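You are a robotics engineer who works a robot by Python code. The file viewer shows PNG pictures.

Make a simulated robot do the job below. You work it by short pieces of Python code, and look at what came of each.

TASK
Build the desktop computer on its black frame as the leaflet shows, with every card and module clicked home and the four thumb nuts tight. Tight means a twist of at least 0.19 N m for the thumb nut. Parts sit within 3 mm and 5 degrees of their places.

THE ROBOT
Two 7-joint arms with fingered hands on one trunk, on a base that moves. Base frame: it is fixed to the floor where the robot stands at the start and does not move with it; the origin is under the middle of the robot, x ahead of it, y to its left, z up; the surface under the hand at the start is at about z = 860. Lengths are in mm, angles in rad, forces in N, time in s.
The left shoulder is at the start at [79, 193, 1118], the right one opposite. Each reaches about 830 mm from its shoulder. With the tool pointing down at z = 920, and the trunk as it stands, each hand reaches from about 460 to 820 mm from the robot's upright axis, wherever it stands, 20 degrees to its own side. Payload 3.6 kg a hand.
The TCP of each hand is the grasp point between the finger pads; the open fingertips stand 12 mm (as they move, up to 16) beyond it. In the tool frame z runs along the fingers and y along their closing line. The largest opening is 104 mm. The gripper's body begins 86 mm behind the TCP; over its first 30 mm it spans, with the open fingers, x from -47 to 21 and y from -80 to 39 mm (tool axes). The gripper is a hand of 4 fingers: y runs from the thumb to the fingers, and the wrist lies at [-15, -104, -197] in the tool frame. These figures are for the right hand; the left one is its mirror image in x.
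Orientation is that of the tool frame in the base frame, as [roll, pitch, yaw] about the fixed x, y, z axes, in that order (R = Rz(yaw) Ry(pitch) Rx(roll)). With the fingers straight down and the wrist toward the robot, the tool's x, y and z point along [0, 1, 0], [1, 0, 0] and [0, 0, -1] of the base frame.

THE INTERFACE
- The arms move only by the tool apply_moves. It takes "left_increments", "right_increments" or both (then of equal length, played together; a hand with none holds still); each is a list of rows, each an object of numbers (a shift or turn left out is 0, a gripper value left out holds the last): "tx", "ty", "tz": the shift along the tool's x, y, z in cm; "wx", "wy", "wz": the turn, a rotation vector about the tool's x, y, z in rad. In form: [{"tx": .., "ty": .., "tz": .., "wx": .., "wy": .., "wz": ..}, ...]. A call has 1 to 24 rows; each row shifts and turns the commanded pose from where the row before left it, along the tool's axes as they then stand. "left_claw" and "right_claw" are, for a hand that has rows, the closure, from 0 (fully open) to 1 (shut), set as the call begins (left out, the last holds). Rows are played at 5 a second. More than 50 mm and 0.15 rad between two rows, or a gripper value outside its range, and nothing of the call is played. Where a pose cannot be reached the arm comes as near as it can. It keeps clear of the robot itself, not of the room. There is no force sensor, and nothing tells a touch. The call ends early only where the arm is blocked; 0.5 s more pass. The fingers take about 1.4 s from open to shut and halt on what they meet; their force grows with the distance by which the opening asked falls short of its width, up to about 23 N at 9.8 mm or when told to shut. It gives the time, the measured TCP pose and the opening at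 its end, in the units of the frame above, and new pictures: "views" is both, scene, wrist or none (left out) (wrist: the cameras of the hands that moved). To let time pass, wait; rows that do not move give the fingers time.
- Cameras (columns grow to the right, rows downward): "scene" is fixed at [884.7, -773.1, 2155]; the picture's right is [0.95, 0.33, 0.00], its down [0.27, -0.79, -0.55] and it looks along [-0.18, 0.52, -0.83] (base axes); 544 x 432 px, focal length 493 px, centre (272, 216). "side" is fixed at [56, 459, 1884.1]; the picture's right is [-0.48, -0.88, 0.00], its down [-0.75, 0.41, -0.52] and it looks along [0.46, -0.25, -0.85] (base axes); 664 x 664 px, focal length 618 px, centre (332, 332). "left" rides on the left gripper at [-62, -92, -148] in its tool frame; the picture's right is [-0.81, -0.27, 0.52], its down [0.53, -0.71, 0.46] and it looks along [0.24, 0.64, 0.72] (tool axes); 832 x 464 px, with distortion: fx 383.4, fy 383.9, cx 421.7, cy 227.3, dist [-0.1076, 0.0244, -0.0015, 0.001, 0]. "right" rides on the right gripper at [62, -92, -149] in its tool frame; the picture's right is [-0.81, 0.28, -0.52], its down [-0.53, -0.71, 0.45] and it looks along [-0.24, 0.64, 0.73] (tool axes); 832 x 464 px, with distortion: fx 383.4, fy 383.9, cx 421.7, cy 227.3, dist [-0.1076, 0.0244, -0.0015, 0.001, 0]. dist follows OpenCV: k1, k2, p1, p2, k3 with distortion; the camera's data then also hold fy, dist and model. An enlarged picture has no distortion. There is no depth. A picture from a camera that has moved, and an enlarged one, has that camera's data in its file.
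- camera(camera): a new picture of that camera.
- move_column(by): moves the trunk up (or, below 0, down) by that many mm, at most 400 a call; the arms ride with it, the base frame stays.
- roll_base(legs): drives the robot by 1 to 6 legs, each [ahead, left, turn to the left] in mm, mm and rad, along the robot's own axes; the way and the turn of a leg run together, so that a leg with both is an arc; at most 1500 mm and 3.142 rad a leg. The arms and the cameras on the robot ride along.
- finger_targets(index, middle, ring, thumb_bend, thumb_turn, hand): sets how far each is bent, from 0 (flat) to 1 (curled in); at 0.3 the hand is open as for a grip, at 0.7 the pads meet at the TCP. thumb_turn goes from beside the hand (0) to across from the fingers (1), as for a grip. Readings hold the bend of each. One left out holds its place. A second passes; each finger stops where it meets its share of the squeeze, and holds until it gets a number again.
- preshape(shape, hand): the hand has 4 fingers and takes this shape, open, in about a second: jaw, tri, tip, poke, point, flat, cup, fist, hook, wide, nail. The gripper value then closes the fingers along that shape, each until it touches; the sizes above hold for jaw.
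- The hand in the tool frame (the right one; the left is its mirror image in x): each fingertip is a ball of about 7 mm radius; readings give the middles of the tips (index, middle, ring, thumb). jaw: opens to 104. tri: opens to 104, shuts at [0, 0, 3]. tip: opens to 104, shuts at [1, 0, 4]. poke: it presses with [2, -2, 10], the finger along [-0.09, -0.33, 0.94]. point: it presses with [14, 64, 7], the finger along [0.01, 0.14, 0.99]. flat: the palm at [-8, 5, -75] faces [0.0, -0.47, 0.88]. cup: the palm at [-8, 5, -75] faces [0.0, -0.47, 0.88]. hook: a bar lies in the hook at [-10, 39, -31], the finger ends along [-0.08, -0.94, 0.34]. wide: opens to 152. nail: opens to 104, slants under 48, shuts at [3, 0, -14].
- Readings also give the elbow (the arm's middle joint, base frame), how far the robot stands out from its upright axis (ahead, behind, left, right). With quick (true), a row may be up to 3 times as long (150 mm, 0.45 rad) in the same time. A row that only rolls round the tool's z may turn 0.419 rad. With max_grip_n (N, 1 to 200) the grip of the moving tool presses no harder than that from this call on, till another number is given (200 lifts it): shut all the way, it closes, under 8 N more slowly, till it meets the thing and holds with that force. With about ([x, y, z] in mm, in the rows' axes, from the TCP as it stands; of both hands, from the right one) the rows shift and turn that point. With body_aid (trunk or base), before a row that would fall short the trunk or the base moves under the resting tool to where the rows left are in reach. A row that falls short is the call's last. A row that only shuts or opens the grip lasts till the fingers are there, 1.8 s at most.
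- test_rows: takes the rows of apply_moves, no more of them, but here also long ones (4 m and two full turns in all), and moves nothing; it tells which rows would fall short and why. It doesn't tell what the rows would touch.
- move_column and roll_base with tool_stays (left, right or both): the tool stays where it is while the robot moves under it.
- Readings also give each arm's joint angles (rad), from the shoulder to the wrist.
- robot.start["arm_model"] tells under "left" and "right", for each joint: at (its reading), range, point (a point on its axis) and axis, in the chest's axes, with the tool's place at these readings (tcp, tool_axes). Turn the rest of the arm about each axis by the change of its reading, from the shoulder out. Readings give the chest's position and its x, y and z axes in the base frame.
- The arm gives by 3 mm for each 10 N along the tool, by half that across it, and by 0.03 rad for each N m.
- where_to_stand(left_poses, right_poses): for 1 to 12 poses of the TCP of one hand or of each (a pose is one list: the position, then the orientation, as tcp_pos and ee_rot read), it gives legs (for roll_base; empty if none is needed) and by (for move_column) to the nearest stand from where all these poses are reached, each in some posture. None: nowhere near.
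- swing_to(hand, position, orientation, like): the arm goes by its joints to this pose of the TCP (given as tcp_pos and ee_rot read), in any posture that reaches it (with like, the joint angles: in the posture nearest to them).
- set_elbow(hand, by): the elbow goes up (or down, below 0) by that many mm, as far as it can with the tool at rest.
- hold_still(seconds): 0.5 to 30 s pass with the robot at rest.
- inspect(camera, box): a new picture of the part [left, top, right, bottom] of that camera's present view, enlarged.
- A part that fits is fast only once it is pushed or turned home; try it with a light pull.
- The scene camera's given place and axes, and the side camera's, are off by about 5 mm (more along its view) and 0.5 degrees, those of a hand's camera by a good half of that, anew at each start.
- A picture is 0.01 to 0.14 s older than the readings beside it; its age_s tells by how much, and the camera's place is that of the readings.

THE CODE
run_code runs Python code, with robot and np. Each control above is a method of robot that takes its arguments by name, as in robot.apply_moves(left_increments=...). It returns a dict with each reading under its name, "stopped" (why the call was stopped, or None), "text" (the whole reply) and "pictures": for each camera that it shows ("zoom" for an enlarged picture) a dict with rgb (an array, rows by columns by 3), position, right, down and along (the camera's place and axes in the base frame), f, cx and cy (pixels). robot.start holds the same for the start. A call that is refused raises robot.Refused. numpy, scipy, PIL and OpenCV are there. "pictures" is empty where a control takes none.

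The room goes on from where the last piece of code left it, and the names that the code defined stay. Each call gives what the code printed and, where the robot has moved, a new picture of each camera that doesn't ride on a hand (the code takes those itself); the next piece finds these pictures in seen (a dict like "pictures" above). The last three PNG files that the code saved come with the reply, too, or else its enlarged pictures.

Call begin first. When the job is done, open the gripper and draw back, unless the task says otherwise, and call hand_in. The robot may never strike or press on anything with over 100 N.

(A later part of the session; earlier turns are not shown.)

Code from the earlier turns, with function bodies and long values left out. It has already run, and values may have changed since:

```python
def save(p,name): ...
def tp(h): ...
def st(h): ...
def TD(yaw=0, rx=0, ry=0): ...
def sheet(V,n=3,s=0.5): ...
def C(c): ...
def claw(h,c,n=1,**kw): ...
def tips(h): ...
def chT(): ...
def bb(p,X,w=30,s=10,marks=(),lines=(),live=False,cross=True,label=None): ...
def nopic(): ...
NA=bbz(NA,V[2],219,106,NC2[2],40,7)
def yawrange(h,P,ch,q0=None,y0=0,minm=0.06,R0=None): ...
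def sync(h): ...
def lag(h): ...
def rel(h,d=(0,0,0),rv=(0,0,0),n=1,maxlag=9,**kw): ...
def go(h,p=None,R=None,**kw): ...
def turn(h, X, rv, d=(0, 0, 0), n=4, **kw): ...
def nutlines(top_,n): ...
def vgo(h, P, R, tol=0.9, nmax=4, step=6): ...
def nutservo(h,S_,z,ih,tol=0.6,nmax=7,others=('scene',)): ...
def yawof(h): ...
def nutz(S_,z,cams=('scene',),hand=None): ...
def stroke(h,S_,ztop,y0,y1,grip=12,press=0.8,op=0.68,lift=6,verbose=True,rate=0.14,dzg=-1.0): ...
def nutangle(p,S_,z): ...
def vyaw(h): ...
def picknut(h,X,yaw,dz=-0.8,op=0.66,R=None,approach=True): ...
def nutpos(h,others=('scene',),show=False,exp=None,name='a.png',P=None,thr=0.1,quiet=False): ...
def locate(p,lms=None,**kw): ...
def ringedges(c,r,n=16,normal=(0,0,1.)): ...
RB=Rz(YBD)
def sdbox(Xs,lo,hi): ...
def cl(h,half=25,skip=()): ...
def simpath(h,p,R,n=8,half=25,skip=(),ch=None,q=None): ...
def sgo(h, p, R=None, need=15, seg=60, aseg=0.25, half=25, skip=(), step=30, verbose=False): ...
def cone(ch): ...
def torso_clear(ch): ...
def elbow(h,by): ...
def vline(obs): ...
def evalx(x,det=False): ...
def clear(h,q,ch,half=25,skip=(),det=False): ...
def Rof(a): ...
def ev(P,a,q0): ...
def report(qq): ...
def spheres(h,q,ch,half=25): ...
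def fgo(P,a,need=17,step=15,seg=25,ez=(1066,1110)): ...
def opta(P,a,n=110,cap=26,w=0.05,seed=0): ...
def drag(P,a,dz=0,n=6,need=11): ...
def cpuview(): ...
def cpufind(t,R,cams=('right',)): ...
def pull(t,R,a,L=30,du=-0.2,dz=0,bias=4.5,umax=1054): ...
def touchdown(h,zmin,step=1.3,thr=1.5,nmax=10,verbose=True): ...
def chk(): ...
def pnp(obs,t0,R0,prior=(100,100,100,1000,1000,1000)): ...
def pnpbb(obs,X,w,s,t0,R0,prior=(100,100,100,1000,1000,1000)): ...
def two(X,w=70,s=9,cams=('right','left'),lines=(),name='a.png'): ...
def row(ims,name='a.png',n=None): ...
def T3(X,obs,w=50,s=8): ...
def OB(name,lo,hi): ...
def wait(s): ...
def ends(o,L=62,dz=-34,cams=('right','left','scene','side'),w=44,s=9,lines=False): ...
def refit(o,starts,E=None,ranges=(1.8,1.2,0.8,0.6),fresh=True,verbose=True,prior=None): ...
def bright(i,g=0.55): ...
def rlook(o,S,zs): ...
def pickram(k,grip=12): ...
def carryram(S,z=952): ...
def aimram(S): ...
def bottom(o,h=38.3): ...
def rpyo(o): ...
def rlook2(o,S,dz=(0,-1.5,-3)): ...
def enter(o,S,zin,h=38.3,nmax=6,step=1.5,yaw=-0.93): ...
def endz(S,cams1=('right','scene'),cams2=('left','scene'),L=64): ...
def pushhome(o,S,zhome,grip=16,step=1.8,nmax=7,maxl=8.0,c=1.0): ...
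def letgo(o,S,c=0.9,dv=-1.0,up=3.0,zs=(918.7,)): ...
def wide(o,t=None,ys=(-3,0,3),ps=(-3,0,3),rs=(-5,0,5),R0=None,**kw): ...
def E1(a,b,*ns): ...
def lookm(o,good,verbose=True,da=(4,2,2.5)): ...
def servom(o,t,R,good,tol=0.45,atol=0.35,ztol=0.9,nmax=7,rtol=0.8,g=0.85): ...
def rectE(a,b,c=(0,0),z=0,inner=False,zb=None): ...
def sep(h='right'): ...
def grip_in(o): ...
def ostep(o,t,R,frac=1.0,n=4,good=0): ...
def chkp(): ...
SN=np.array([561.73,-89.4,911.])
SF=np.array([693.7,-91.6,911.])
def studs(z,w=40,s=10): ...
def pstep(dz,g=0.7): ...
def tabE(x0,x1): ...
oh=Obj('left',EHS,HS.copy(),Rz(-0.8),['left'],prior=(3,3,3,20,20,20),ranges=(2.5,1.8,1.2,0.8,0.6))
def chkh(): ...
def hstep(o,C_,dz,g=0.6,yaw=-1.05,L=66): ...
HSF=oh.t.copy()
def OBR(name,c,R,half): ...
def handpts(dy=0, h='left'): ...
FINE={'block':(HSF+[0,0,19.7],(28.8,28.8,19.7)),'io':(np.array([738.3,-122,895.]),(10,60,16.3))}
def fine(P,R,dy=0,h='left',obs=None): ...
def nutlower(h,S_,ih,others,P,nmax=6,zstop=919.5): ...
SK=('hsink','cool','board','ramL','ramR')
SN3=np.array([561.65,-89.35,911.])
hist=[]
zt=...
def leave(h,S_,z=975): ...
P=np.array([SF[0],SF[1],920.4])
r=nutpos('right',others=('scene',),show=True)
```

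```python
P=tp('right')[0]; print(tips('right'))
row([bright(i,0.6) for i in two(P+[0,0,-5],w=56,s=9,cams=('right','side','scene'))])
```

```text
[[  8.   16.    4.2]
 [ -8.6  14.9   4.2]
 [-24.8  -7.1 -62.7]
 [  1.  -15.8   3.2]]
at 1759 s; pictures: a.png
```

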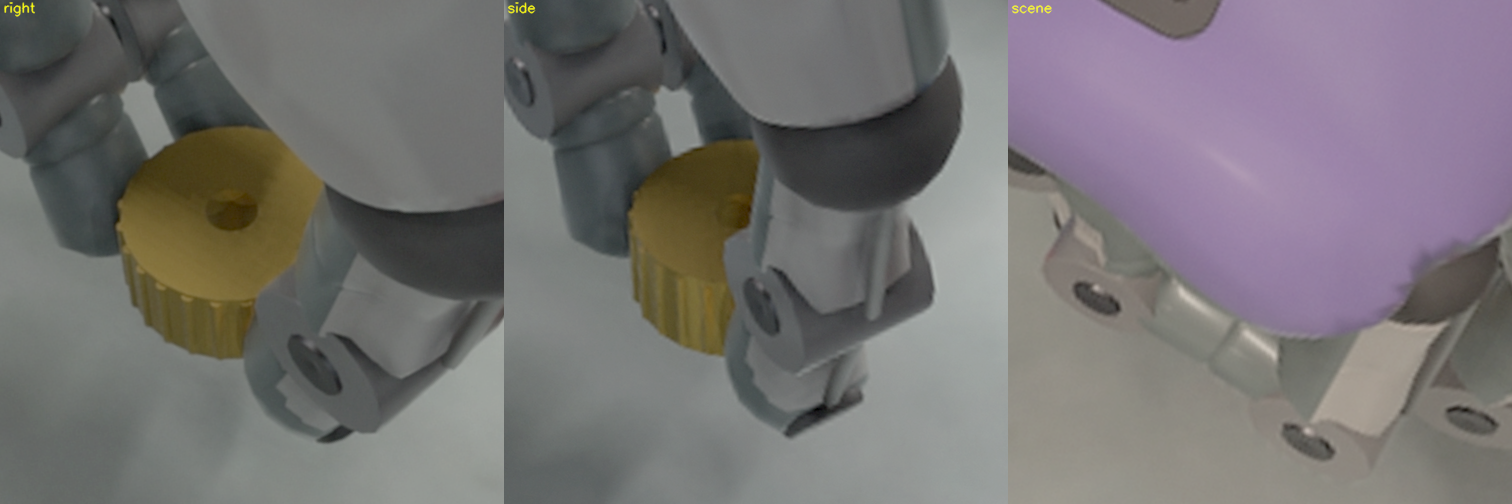

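```python
P=np.array([SF[0],SF[1],920.4])
print(' '.join('%d:%.0f'%(y,fine(P,TD(y),-1,'right')[0]) for y in range(20,131,10)))
sgo('left',np.array([540,120,1010.]),TD(-35))
sgo('right',np.array([750,-480,1000.]),TD(-35),need=10); sgo('right',np.array([680,-330,1000.]),TD(10)); print(sep('right'))
sgo('right',np.array([690,-200,990.]),TD(68)); sgo('right',np.array([SF[0],SF[1],985.]),TD(68)); st('right'); print(cl('right'),sep('right'))
print(simpath('right',np.array([SF[0],SF[1],920.]),TD(68),skip=SK)[0][-1])
go('right',np.array([SF[0],SF[1],940.]),TD(68),step=12)
ENUT=ringedges(np.zeros(3),12.1,20)+ringedges(np.array([0,0,-11.]),12.1,20)+ringedges(np.zeros(3),2.85,10)
print(ENUT[0],ENUT[20])
row([bright(i,0.7) for i in two(np.array([SF[0],SF[1],930.]),w=70,s=6,cams=('left','right','scene','side'))])
```

```text
20:-3 30:-1 40:2 50:6 60:9 70:11 80:12 90:8 100:7 110:6 120:2 130:-1
31.7
right uvz [692.2 -93.8 982.4] rpy [-0.1 -0.  68.2] w 17.7 q [ 2.2   0.48 -1.36  1.44  1.83 -1.21 -0.4 ] elb [ 453. -376. 1110.]
(44, 'hsink', 28) 31.6
(69.00039565071324, 'table', 27, np.float64(3.208449636739534e-13), np.float64(0.8705941211477704))
(array([-10.376,   6.225,   0.   ]), array([-11.792,   2.714,   0.   ]), [array([0., 0., 1.])]) (array([-10.376,   6.225, -11.   ]), array([-11.792,   2.714, -11.   ]), [array([0., 0., 1.])])
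at 1776 s; pictures: scene, side, a.png
```

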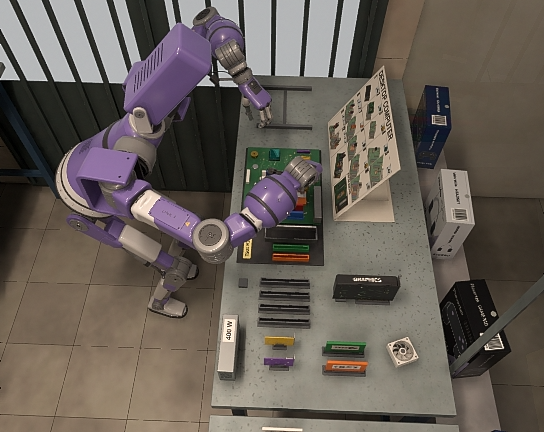

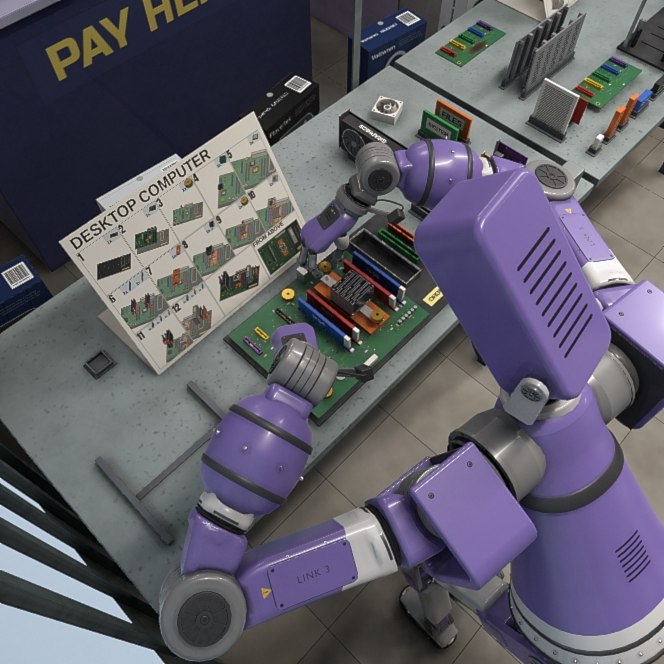

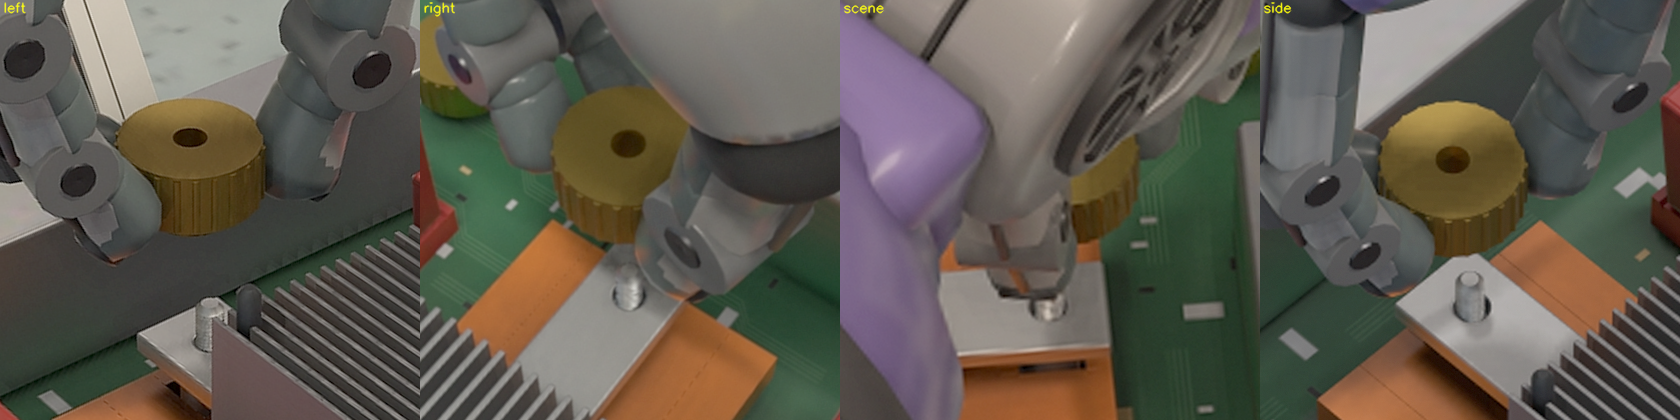

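```python
print(tp('right'), sep('right'))
nopic()
```

```text
(array([694.768, -91.051, 941.8  ]), array([[-0.926,  0.378, -0.002],
       [ 0.378,  0.926, -0.001],
       [ 0.002, -0.002, -1.   ]])) 31.9
at 1776 s; pictures: none, as the robot has not moved
```

```python
X,ih=nutpos('right',others=('left','side'),show=True)
X,ih=nutpos('right',others=('left',))
X,ih=nutpos('right',others=('side',))
```

```text
nut [696.01 -89.54 943.83] [0.07, 0.22, 0.23] in hand [ 0.7  1.  -2. ] lag [0. 0. 0.]
nut [696.2  -89.52 943.76] [0.09, 0.09] in hand [ 0.5  1.1 -2. ] lag [0. 0. 0.]
nut [695.92 -89.62 943.82] [0.12, 0.12] in hand [ 0.7  0.9 -2. ] lag [0. 0. 0.]
at 1776 s; pictures: a.png
```

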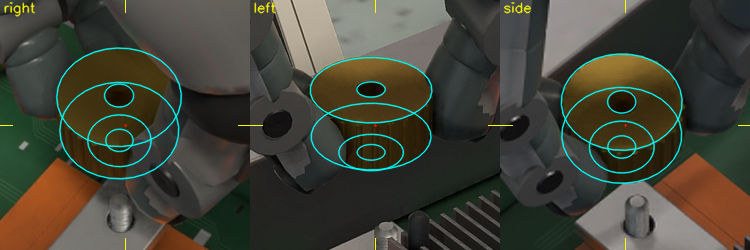

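```python
X,ih=nutservo('right',SF,930.5,ih,tol=0.5,others=('left','side'))
V=[locate(C('right')),locate(C('left')),C('side')]
def cross(P,r=2.5):
    P=np.array(P,float); return [[P+[r*np.cos(a),r*np.sin(a),0] for a in np.linspace(0,2*np.pi,25)]]
save(sheet([bb(v,np.array([*SF[:2],917.]),50,8,live=True,lines=list(nutlines(X,[0,0,1.]))+cross(SF)) for v in V],3,1),'a.png')
```

```text
nut [695.99 -89.52 943.86] [0.08, 0.21, 0.22] in hand [ 0.7  1.  -2.1] lag [0. 0. 0.]
nut [693.31 -91.72 939.63] [0.13, 0.09, 0.04] in hand [ 0.5  1.1 -2.1] lag [-0.1 -0.2  0.9]
nut [693.41 -91.7  934.8 ] [0.1, 0.08, 0.02] in hand [ 0.5  1.1 -2.1] lag [-1.  -0.6  1.9]
nut [693.54 -91.92 932.11] [0.05, 0.1, 0.08] in hand [ 0.6  1.  -2.1] lag [ 0.6 -0.6  2.2]
nut [694.84 -91.07 929.81] [0.15, 0.41, 0.51] in hand [-0.7  1.4 -2. ] lag [-0.9  0.6  2. ]
nut [692.9  -91.73 929.94] [0.06, 0.13, 0.15] in hand [-0.2  1.5 -1.8] lag [-1.2 -0.2  1.5]
nut [693.71 -91.95 929.51] [0.07, 0.11, 0.15] in hand [ 0.6  1.2 -1.8] lag [-1.  -0.3  1. ]
at 1780 s; pictures: scene, side, a.png
```

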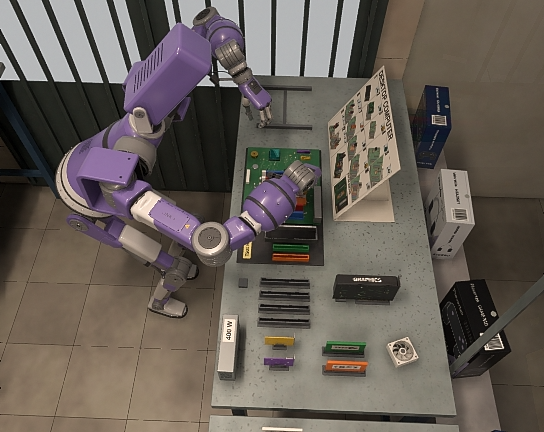

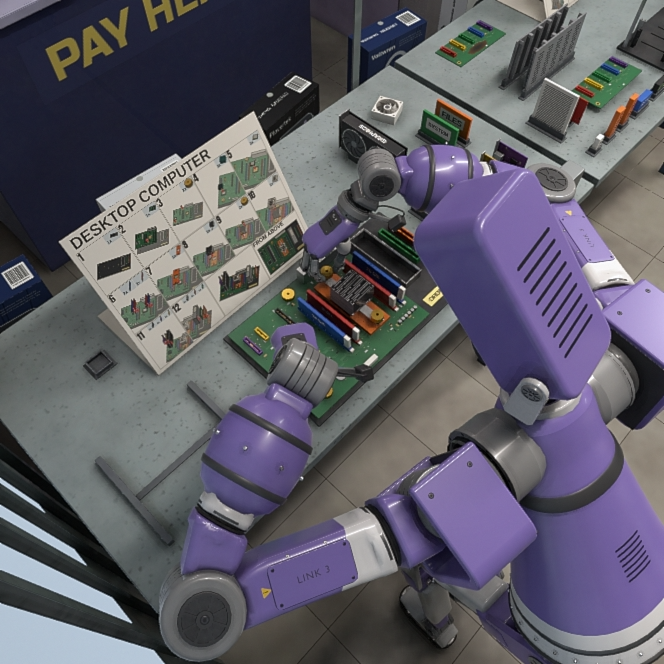

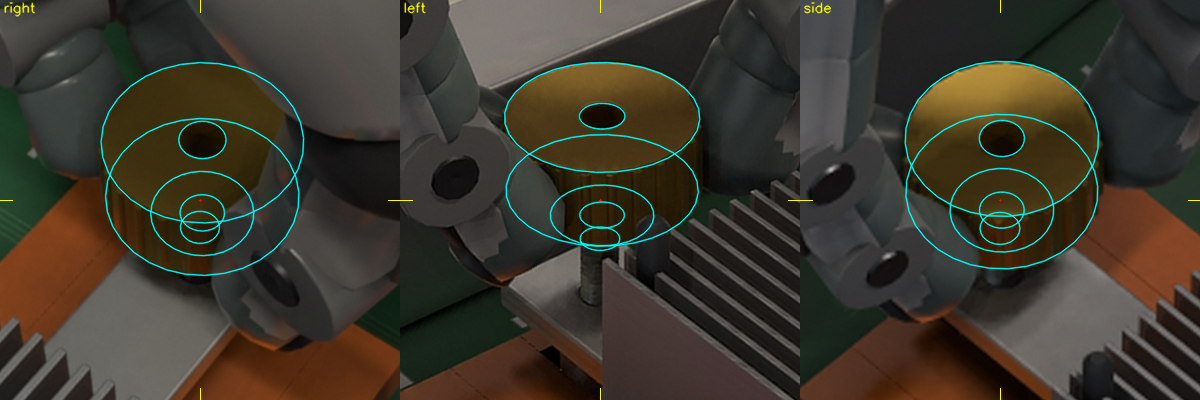

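```python
print(fine(tp('right')[0],tp('right')[1],0,'right') if False else '')
rel('right',(0,0,12),n=2); print(lag('right'))
V=[locate(C('right')),locate(C('left')),C('side')]
def stl(S,z0=903.4,r=2.0):
    S=np.array(S,float)
    return cross(S,r)+cross([S[0],S[1],z0],r)
save(sheet([bb(v,np.array([*SF[:2],909.]),24,16,live=True,lines=stl(SF)) for v in V],3,1),'a.png')
for v in V: print(v['position'].round(1),v['right'].round(2))
```

```text
[-0.143 -1.553  2.061]
[ 599.7 -157.7 1089.8] [ 0.85 -0.05  0.52]
[ 428.8  120.4 1160.3] [-0.69 -0.51 -0.51]
[ 196.7  420.3 1885.6] [-0.73 -0.68 -0.  ]
at 1781 s; pictures: scene, side, a.png
```

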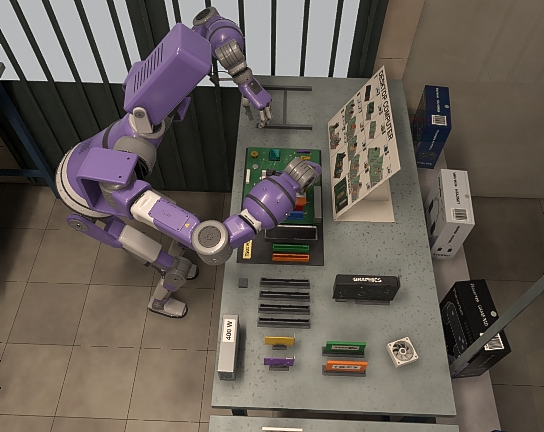

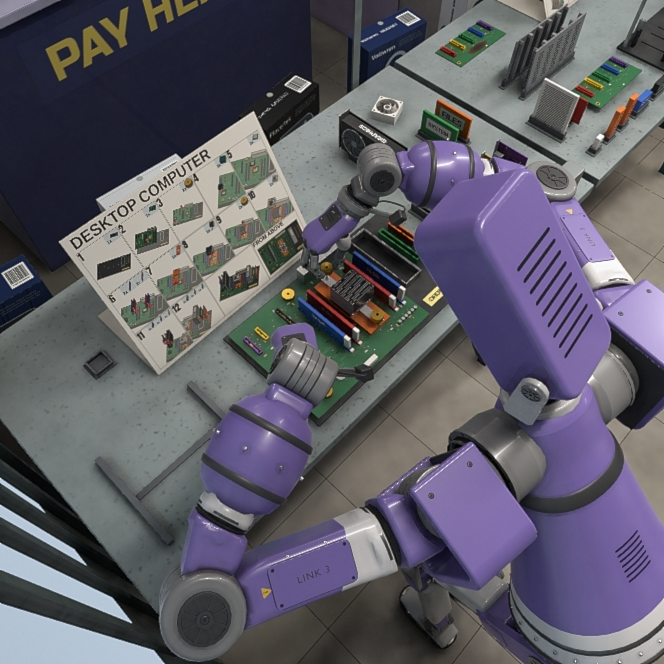

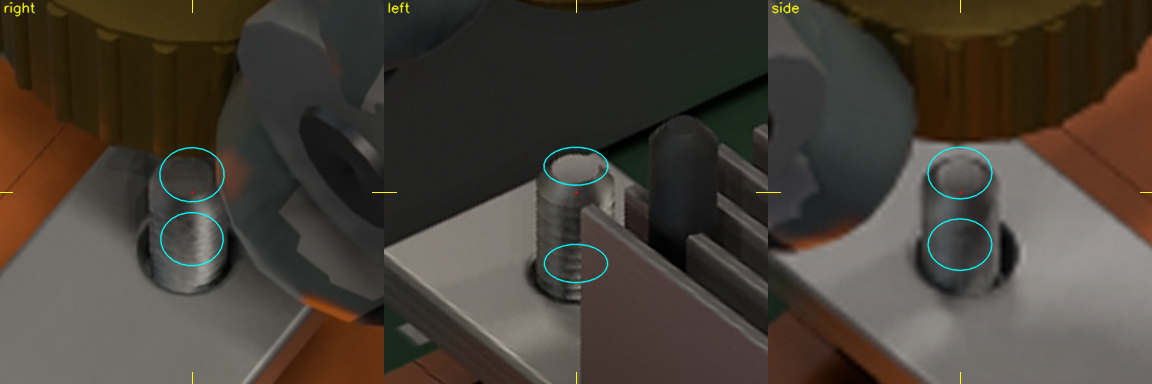

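```python
sync('right')
X,ih=nutservo('right',SF,928.5,ih,tol=0.5,others=('left','side'))
P,ih=nutlower('right',SF,ih,('left','side'),X)
V=[locate(C('right')),locate(C('left')),C('side')]
save(sheet([bb(v,np.array([*SF[:2],914.]),50,8,live=True,lines=list(nutlines(P,[0,0,1.]))) for v in V],3,1),'a.png')
```

```text
nut [693.65 -91.68 942.18] [0.25, 0.37, 0.56] in hand [ 0.7  1.2 -1.8] lag [0. 0. 0.]
nut [693.76 -91.64 938.13] [0.11, 0.06, 0.06] in hand [ 0.5  1.2 -1.9] lag [-1.3  1.6  1.2]
nut [694.27 -91.81 933.58] [0.12, 0.07, 0.16] in hand [ 0.3  1.2 -2. ] lag [0.4 1.4 1.6]
nut [693.43 -91.82 927.13] [0.09, 0.06, 0.03] in hand [ 0.2  1.3 -1.9] lag [-0.2  0.7 -0.2]
nut [692.67 -90.79 928.88] [0.06, 0.14, 0.13] in hand [ 0.5  1.1 -2. ] lag [-0.9  1.3 -0.4]
nut [693.79 -91.65 929.39] [0.24, 0.26, 0.47] in hand [ 0.7  1.3 -1.7] lag [0.1 0.5 2.1]
nut [693.96 -91.62 925.99] [0.1, 0.03, 0.09] in hand [ 0.4  1.2 -1.9] lag [-0.8  1.1 -3.6]
nut [693.92 -92.24 925.29] [0.13, 0.2, 0.27] in hand [ 0.5  1.1 -2.1] lag [ 0.2 -0.1 -2.5]
nut [694.04 -92.07 923.94] [0.16, 0.03, 0.16] in hand [ 0.4  1.2 -2. ] lag [-0.6 -0.8 -1.2]
nut [693.6  -91.52 920.95] [0.1, 0.03, 0.07] in hand [ 0.7  1.2 -1.8] lag [-0.2  1.2 -2.3]
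nut [693.6 -91.5 920.9] [0.06, 0.07, 0.03] in hand [ 1.   1.3 -2. ] lag [ 0.1  1.  -0.8]
nut [693.55 -91.46 920.94] [0.07, 0.05, 0.03] in hand [ 0.9  1.2 -2.4] lag [-1.   1.3 -1.4]
at 1788 s; pictures: scene, side, a.png
```

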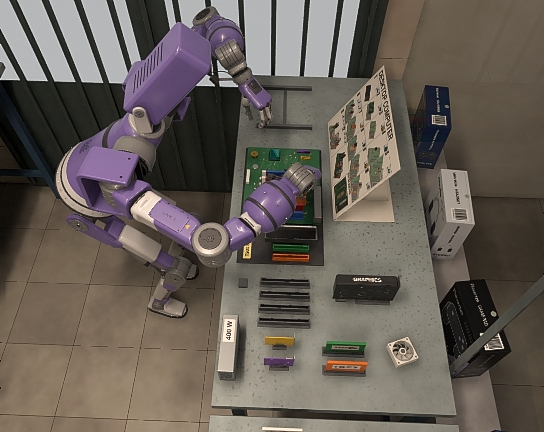

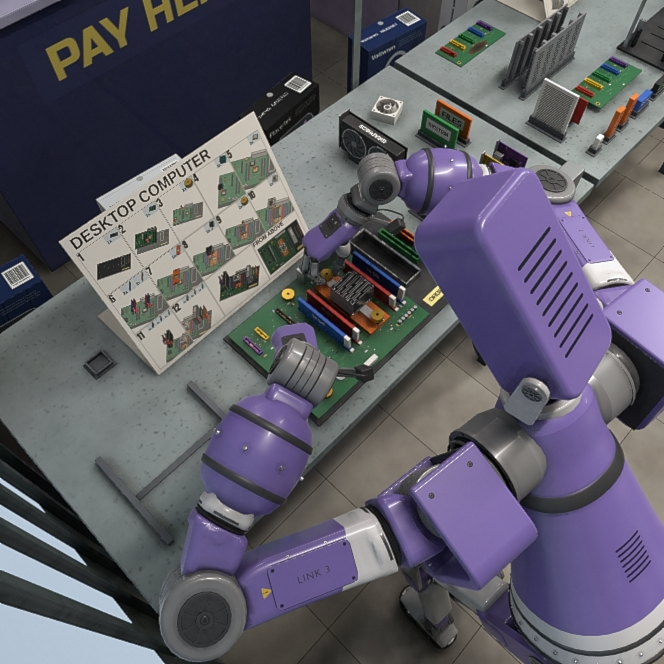

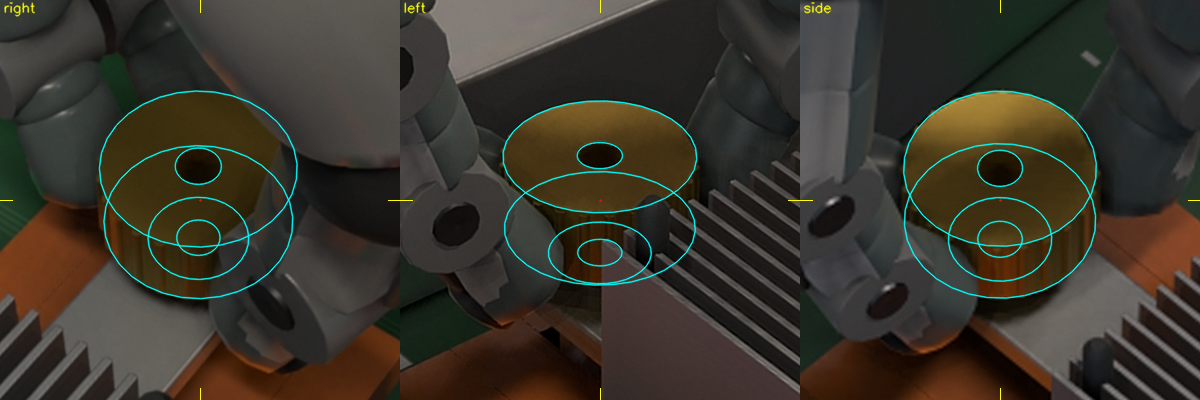

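```python
h='right'
print(yawof(h))
sync(h); P0=np.array([693.6,-91.5,920.])
turn(h,P0,(0,0,np.radians(45-yawof(h))),d=(0,0,-1.0),n=4)
print(lag(h), nutz(SF,920.9,cams=('left','side')))
claw(h,0.70)
print(nutz(SF,920.9,cams=('left','side','right')))
for i in range(2):
    stroke(h,np.array([693.6,-91.5]),920.9,115,45,op=0.70,verbose=True)
    print(nutz(SF,920.7,cams=('left','side','right')))
V=[locate(C('right')),locate(C('left')),C('side')]
save(sheet([bb(v,np.array([*SF[:2],914.]),80,5,live=True) for v in V],3,1),'a.png')
```

```text
67.78345154613658
[-0.235 -1.233  2.1  ] [920.79, 920.59]
[920.79, 920.58, 920.72]
off [1.5 0.  0.4] lag [ 0.1 -0.7  1.3] dyaw -0.1 tips0 [[9.0, 14.2, 4.2], [-7.7, 16.8, 4.1], [-1.0, -20.6, 3.1]] tips1 [[9.1, 11.8, 4.2], [-9.5, 14.0, 3.1], [-0.9, -19.1, 3.2]]
[920.67, 920.44, 920.56]
off [-0.4 -2.  -0.2] lag [-0.3 -0.4  1.5] dyaw -0.1 tips0 [[8.5, 15.4, 4.1], [-8.7, 11.5, 4.9], [-0.5, -20.7, 2.6]] tips1 [[8.8, 14.2, 4.4], [-9.3, 12.9, 4.2], [-0.4, -19.7, 3.0]]
[920.53, 920.29, 920.27]
at 1807 s; pictures: scene, side, a.png
```

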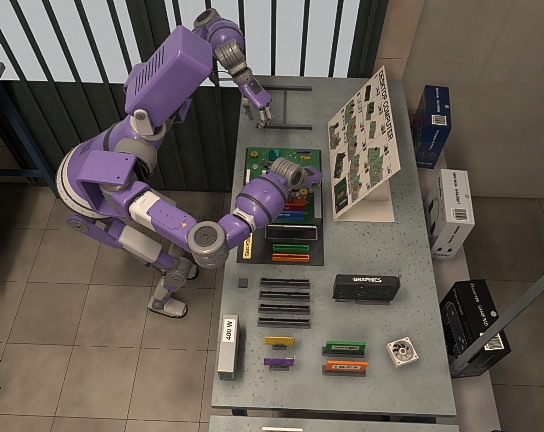

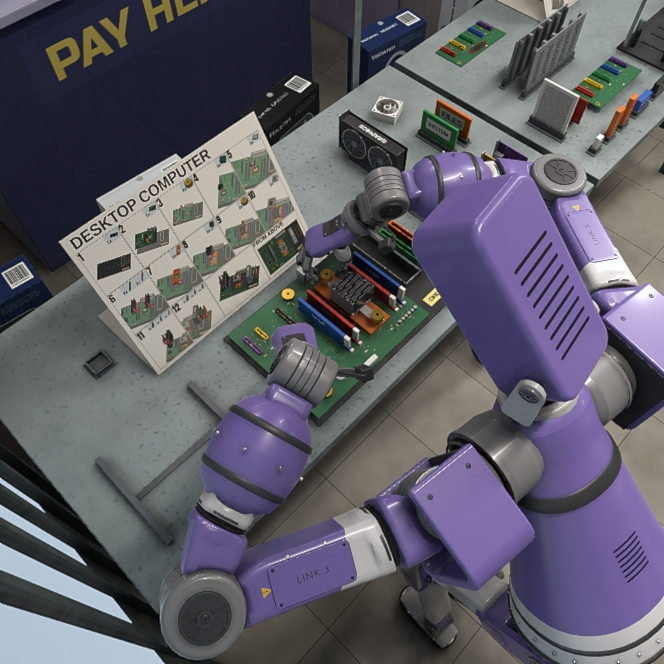

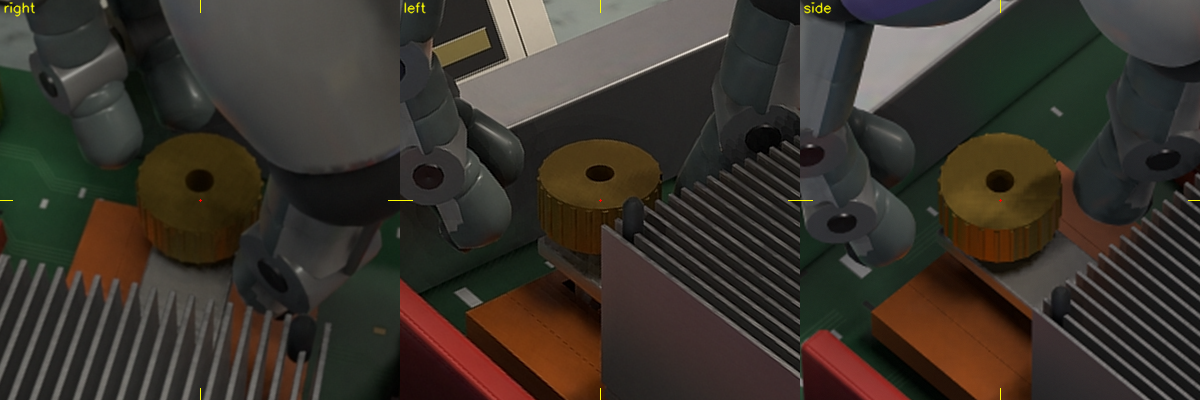

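```python
SF2=np.array([693.6,-91.5]); z=920.4
for i in range(10):
    t0,t1=stroke(h,SF2,z,115,45,op=0.70,verbose=False)
    zz=nutz(SF2,z,cams=('left','side','right')); z=float(np.mean([a for a in zz if a is not None])); print(i,zz,lag(h).round(1),t1[[0,1,3]].round(1).tolist())
nopic()
```

```text
0 [920.49, 920.35, 920.3] [-0.5  2.2 -1.1] [[8.2, 12.5, 4.3], [-9.6, 13.7, 3.8], [-1.6, -16.7, 2.3]]
1 [920.35, 920.2, 920.15] [-0.6  0.4  0.3] [[7.6, 15.2, 3.7], [-10.0, 12.4, 4.2], [-1.0, -17.7, 3.0]]
2 [920.19, 920.05, 920.08] [ 1.  -0.5  0.9] [[9.5, 14.6, 4.7], [-8.4, 15.0, 3.0], [-0.2, -17.4, 4.0]]
3 [920.04, 919.9, 919.78] [ 1.   0.1 -0.3] [[8.4, 14.8, 3.3], [-9.3, 13.7, 2.7], [0.3, -17.8, 2.8]]
4 [919.9, 919.74, 919.66] [-1.5  0.   0.4] [[8.6, 13.0, 5.0], [-9.1, 13.2, 3.7], [-0.9, -19.3, 2.5]]
5 [919.76, 919.62, 919.52] [-0.5 -0.   3.1] [[9.2, 13.6, 3.0], [-8.4, 14.4, 4.0], [-2.2, -17.1, 3.7]]
6 [919.6, 919.43, 919.44] [ 0.1  0.9 -0.2] [[9.2, 15.3, 4.1], [-9.2, 11.5, 2.7], [-0.9, -17.9, 3.0]]
7 [919.44, 919.29, 919.29] [ 1.9  1.7 -0.3] [[8.9, 13.7, 4.2], [-8.9, 15.3, 3.9], [-1.8, -17.0, 4.1]]
8 [919.29, 919.13, 919.1] [ 0.1  0.2 -0. ] [[8.5, 14.9, 4.1], [-9.8, 15.5, 2.7], [-0.1, -17.4, 2.5]]
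9 [919.16, 919.0, 919.01] [ 1.2 -0.4 -0.3] [[9.5, 14.8, 3.9], [-8.1, 14.2, 4.1], [-1.1, -17.2, 3.4]]
at 1891 s; pictures: scene, side
```

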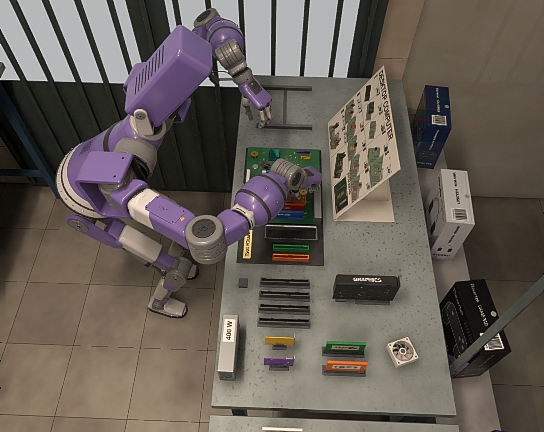

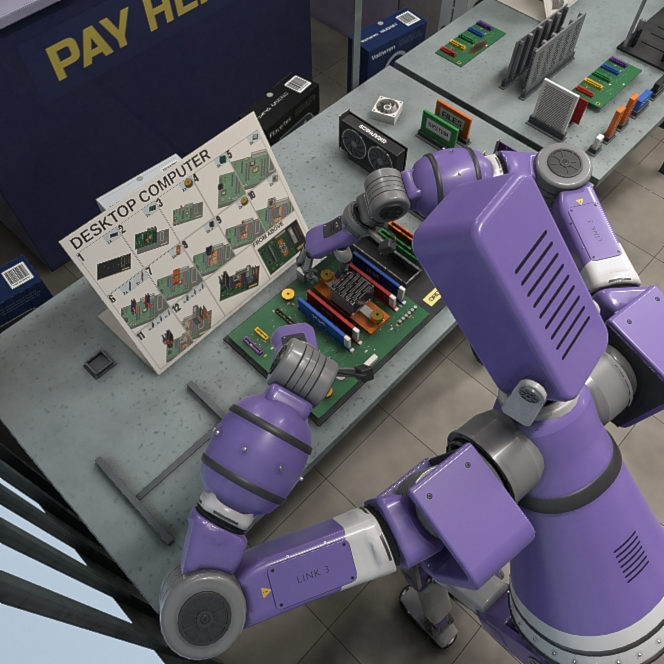

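```python
zp=z
for i in range(5):
    t0,t1=stroke(h,SF2,z,115,45,op=0.70,verbose=False)
    zz=nutz(SF2,z,cams=('left','side','right')); z=float(np.mean([a for a in zz if a is not None])); print(i,zz,lag(h).round(1),t1[[0,1,3]].round(1).tolist())
    if zp-z<0.06: break
    zp=z
nopic()
```

```text
0 [919.01, 918.86, 918.92] [-2.  -2.4  0.8] [[9.2, 13.7, 4.1], [-10.6, 12.8, 4.5], [-1.1, -17.7, 3.2]]
1 [918.84, 918.65, 918.64] [0.5 1.7 0.9] [[9.4, 14.1, 3.5], [-9.4, 11.8, 2.9], [-1.0, -18.7, 3.1]]
2 [918.71, 918.56, 918.5] [ 0.4  1.8 -0.3] [[10.1, 12.5, 4.0], [-8.9, 13.9, 3.9], [-1.6, -17.8, 2.8]]
3 [918.56, 918.42, 918.26] [ 1.  -1.1  0.9] [[8.8, 13.7, 4.2], [-9.0, 12.4, 3.7], [0.1, -18.8, 2.3]]
4 [918.4, 918.22, 918.19] [-1.9  1.  -0. ] [[8.9, 11.8, 4.3], [-8.2, 13.7, 3.0], [-1.1, -18.3, 3.1]]
at 1933 s; pictures: scene, side
```

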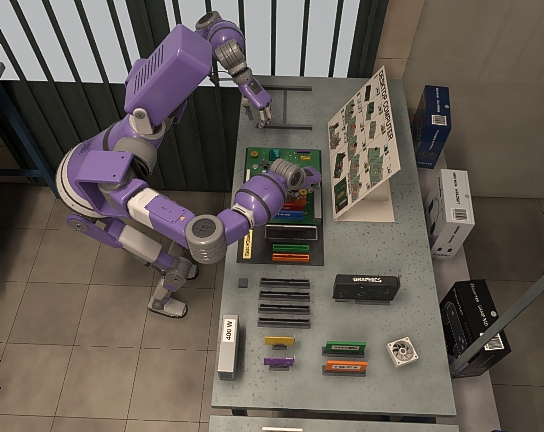

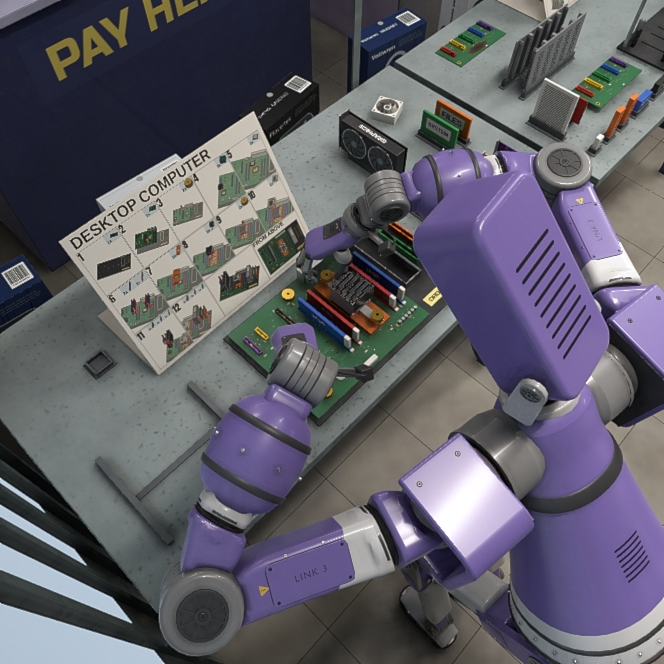

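```python
def tight2(h,S_,zt,y0,dy=28,op=0.70,dzg=-1.0,lift=6,grip=200,cams=('side',),zc=('left','side','right')):
    P=np.array([*S_[:2],zt+dzg]); p,R=tp(h)
    go(h,P+[0,0,lift],R,check=False); go(h,P+[0,0,lift],TD(y0)); vgo(h,P,TD(y0),tol=1.0,nmax=3); claw(h,1,max_grip_n=grip); a0=vyaw(h)
    turn(h,P,(0,0,np.radians(-dy)),n=int(dy/3)); a1=vyaw(h); t1=tips(h)[[0,1,3]]
    claw(h,op); a2=vyaw(h); r_=[nutangle(C(c),S_,zt)[:4] for c in cams]
    print('turned %.2f springback %.2f deg = %.2f Nm'%(a1-a0,a2-a1,-np.radians(a2-a1)/0.03),'ribs',r_,'z',nutz(S_,zt,cams=zc),t1.tolist()); return r_
print(nutangle(C('side'),SF2,918.3)[:4])
for i in range(3):
    tight2(h,SF2,918.25,95,dy=35,grip=12)
nopic()
```

```text
(24, -0.2, 88.8, 0.02)
turned -35.09 springback -0.04 deg = 0.03 Nm ribs [(24, -6.8, 50.1, 0.14)] z [918.34, 918.17, 918.15] [[9.2, 14.9, 4.4], [-9.1, 15.0, 3.9], [-0.3, -16.6, 2.0]]
turned -35.27 springback 0.09 deg = -0.05 Nm ribs [(24, 5.1, -74.6, 0.04)] z [918.27, 918.12, 918.11] [[8.8, 13.4, 4.8], [-9.2, 13.7, 4.7], [-1.2, -18.2, 2.8]]
turned -34.78 springback 0.06 deg = -0.03 Nm ribs [(24, 3.4, 44.5, 0.12)] z [918.19, 918.06, 918.04] [[9.8, 13.3, 4.0], [-8.7, 15.4, 4.0], [-0.6, -16.9, 3.4]]
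at 1961 s; pictures: scene, side
```

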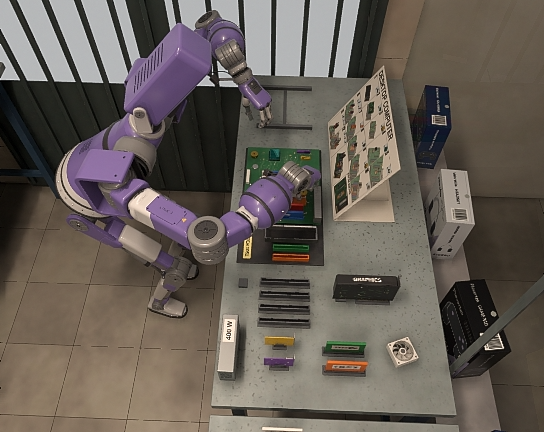

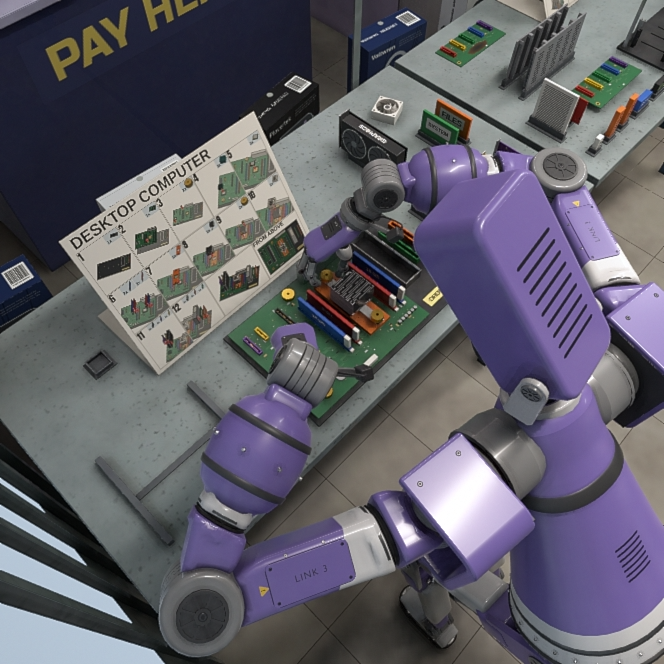

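```python
for i in range(3):
    tight2(h,SF2,918.05,95,dy=40,grip=12)
V=[locate(C('right')),locate(C('left')),C('side')]
ims=[bb(v,np.array([*SF[:2],908.]),44,9,live=True) for v in V]+[bb(v,np.array([*SN3[:2],908.]),44,9,live=True) for v in V]
save(sheet(ims,3,2),'a.png')
```

```text
turned -39.84 springback 0.03 deg = -0.02 Nm ribs [(24, -3.2, 51.3, 0.12)] z [918.12, 917.98, 917.9] [[9.0, 12.7, 4.5], [-9.1, 14.9, 3.9], [-0.6, -18.3, 3.4]]
turned -39.75 springback 0.01 deg = -0.01 Nm ribs [(24, -7.2, 47.2, 0.14)] z [918.04, 917.88, 917.79] [[8.3, 13.6, 4.2], [-9.2, 16.1, 4.2], [-1.3, -17.5, 1.8]]
turned -40.22 springback 0.06 deg = -0.03 Nm ribs [(24, 3.1, 61.3, 0.09)] z [917.98, 917.81, 917.76] [[8.3, 12.4, 3.7], [-8.9, 13.9, 3.7], [0.5, -19.5, 3.7]]
at 1989 s; pictures: scene, side
```

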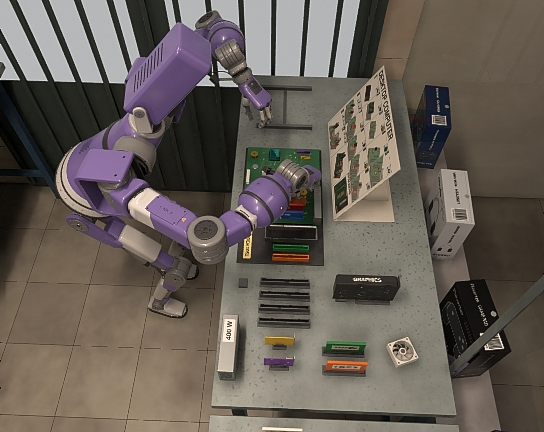

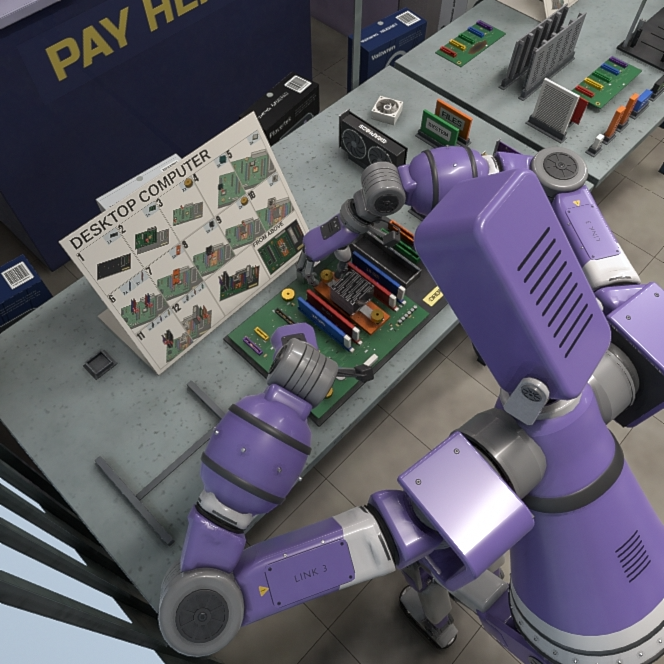

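```python
save(sheet(ims[:3],3,1),'b.png'); save(sheet(ims[3:],3,1),'c.png')
import os; print(os.getcwd(), [ (f,os.path.getsize(f)) for f in os.listdir('.') if f.endswith('.png')][:20])
```

```text
/workdir/runs/start0 [('r.png', 469745), ('a.png', 1300871), ('c.png', 488309), ('n.png', 69), ('l.png', 517024), ('b.png', 470151)]
at 1989 s; pictures: b.png, c.png
```

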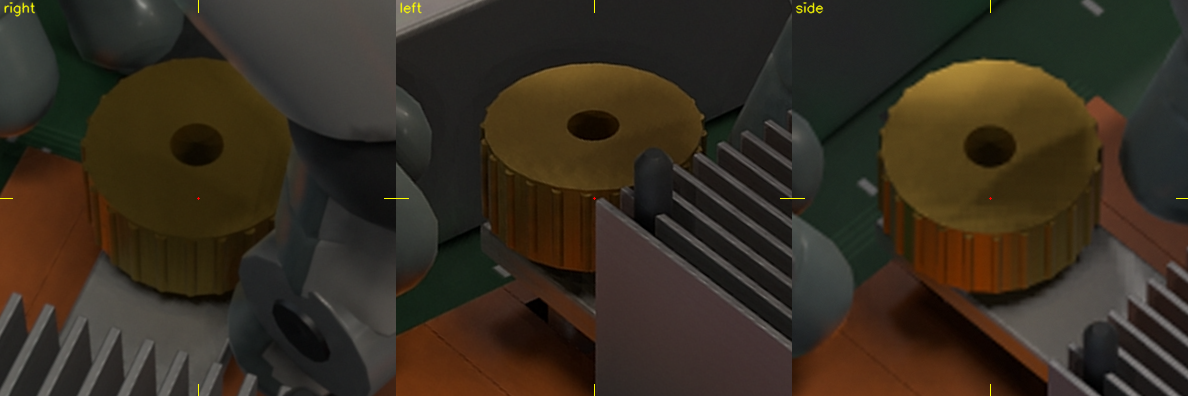

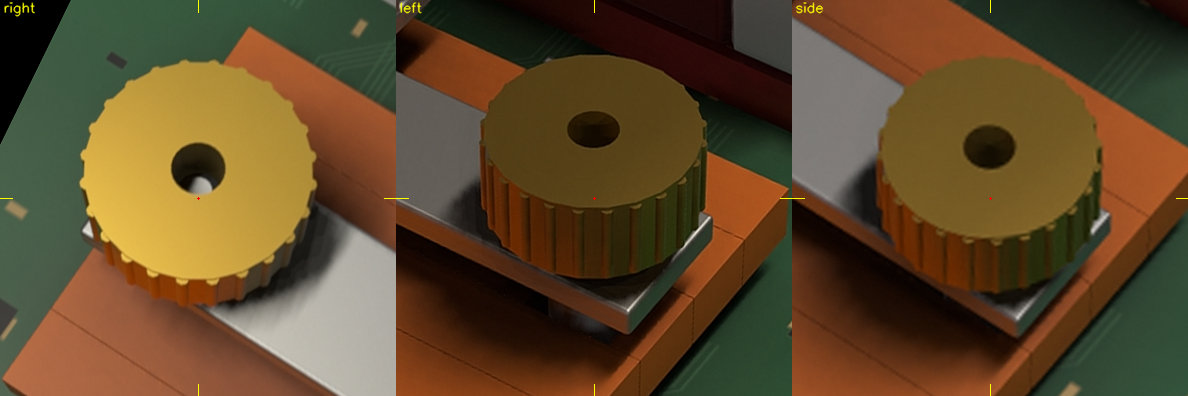

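```python
print('near',nutz(SN3,918.6,cams=('left','side','scene')))
for i in range(3):
    tight2(h,SF2,917.8,100,dy=45,grip=12)
nopic()
```

```text
near [918.55, 918.37, None]
turned -45.13 springback 0.00 deg = -0.00 Nm ribs [(24, 3.8, 68.7, 0.11)] z [917.88, 917.69, 917.67] [[8.7, 13.8, 4.3], [-9.2, 14.5, 3.3], [-0.5, -17.4, 3.3]]
turned -44.97 springback -0.03 deg = 0.01 Nm ribs [(24, 7.5, 57.4, 0.1)] z [917.83, 917.73, 917.52] [[8.8, 14.1, 3.6], [-8.6, 13.3, 3.8], [0.4, -18.0, 2.3]]
turned -44.75 springback 0.01 deg = -0.00 Nm ribs [(24, -2.3, 51.9, 0.11)] z [917.78, 917.68, 917.54] [[8.7, 12.8, 3.7], [-8.9, 14.7, 3.3], [-0.7, -18.2, 3.1]]
at 2019 s; pictures: scene, side
```

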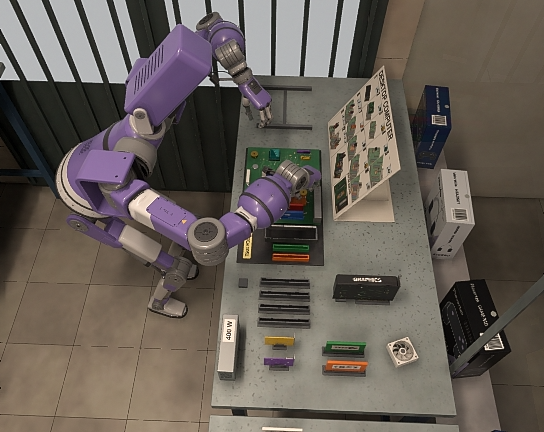

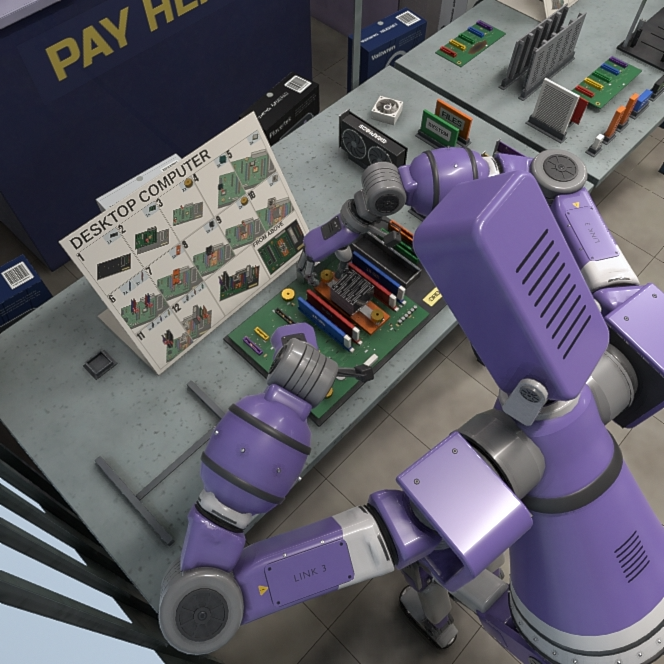

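```python
print(FINE.keys() if isinstance(FINE,dict) else FINE)
nopic()
```

```text
dict_keys(['block', 'io', 'bL', 'rL', 'rR', 'bR', 'pin0', 'pin1', 'pin2', 'pin3'])
at 2019 s; pictures: none, as the robot has not moved
```

```python
Pn=np.array([*SN3[:2],917.4])
for y in range(130,20,-10):
    print(y,fine(Pn,TD(y),0,'right'), fine(np.array([*SF2,916.8]),TD(y),0,'right'))
print(yawrange('right',Pn,chT() if callable(chT) else chT,y0=60))
print(SK)
for y in (125,100,70):
    out,_=simpath('right',Pn+[0,0,50],TD(y),half=25,skip=SK); print(y,min(out,key=lambda o:o[0]))
nopic()
```

```text
130 (3.3, 'block') (-2.1, 'block')
120 (8.3, 'block') (1.2, 'block')
110 (3.8, 'rL') (3.1, 'rL')
100 (3.8, 'rL') (3.7, 'rL')
90 (4.7, 'rL') (5.2, 'rL')
80 (3.3, 'pin2') (9.1, 'rL')
70 (3.0, 'block') (8.1, 'rL')
60 (1.9, 'block') (6.6, 'io')
50 (-5.9, 'block') (3.6, 'io')
40 (-10.5, 'block') (1.6, 'io')
30 (-12.4, 'block') (-1.7, 'block')
[-90, 220]
('hsink', 'cool', 'board', 'ramL', 'ramR')
125 (72.01369978376863, 'table', 27, np.float64(3.9731534644915174e-13), np.float64(0.7505786890985187))
100 (72.00691692414944, 'table', 27, np.float64(4.2178034409686196e-13), np.float64(0.7394926486893243))
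70 (71.99854039049922, 'table', 27, np.float64(3.7317956541303243e-13), np.float64(0.7243086848015428))
at 2019 s; pictures: none, as the robot has not moved
```

```python
leave(h,SF2,985)
sgo(h,np.array([*SN3[:2],985.]),TD(100),skip=SK)
sgo(h,np.array([*SN3[:2],940.]),TD(100),skip=SK)
vgo(h,np.array([*SN3[:2],926.]),TD(100),tol=1.0)
zn=918.45
for i in range(3):
    t0,t1=stroke(h,SN3,zn,126,68,op=0.70,verbose=False)
    zz=nutz(SN3,zn,cams=('left','side','right')); print(i,zz,lag(h).round(1),t1[[0,1,3]].round(1).tolist()); zn=float(np.mean([a for a in zz if a is not None]))
V=[locate(C('right')),locate(C('left')),C('side')]
save(sheet([bb(v,np.array([*SN3[:2],914.]),80,5,live=True) for v in V],3,1),'a.png')
```

```text
0 [918.31, 918.12, 918.31] [ 1.1 -1.4  0.3] [[8.7, 15.0, 4.2], [-10.5, 12.8, 2.9], [-0.8, -18.0, 3.0]]
1 [918.2, 918.02, 918.19] [-0.7  0.7  0.7] [[7.9, 13.1, 3.6], [-9.5, 13.4, 2.9], [-0.7, -18.3, 1.9]]
2 [918.05, 917.87, 918.15] [ 0.9 -0.2 -0.9] [[8.3, 15.2, 4.3], [-8.8, 13.0, 2.8], [-0.4, -16.5, 2.6]]
at 2051 s; pictures: scene, side, a.png
```

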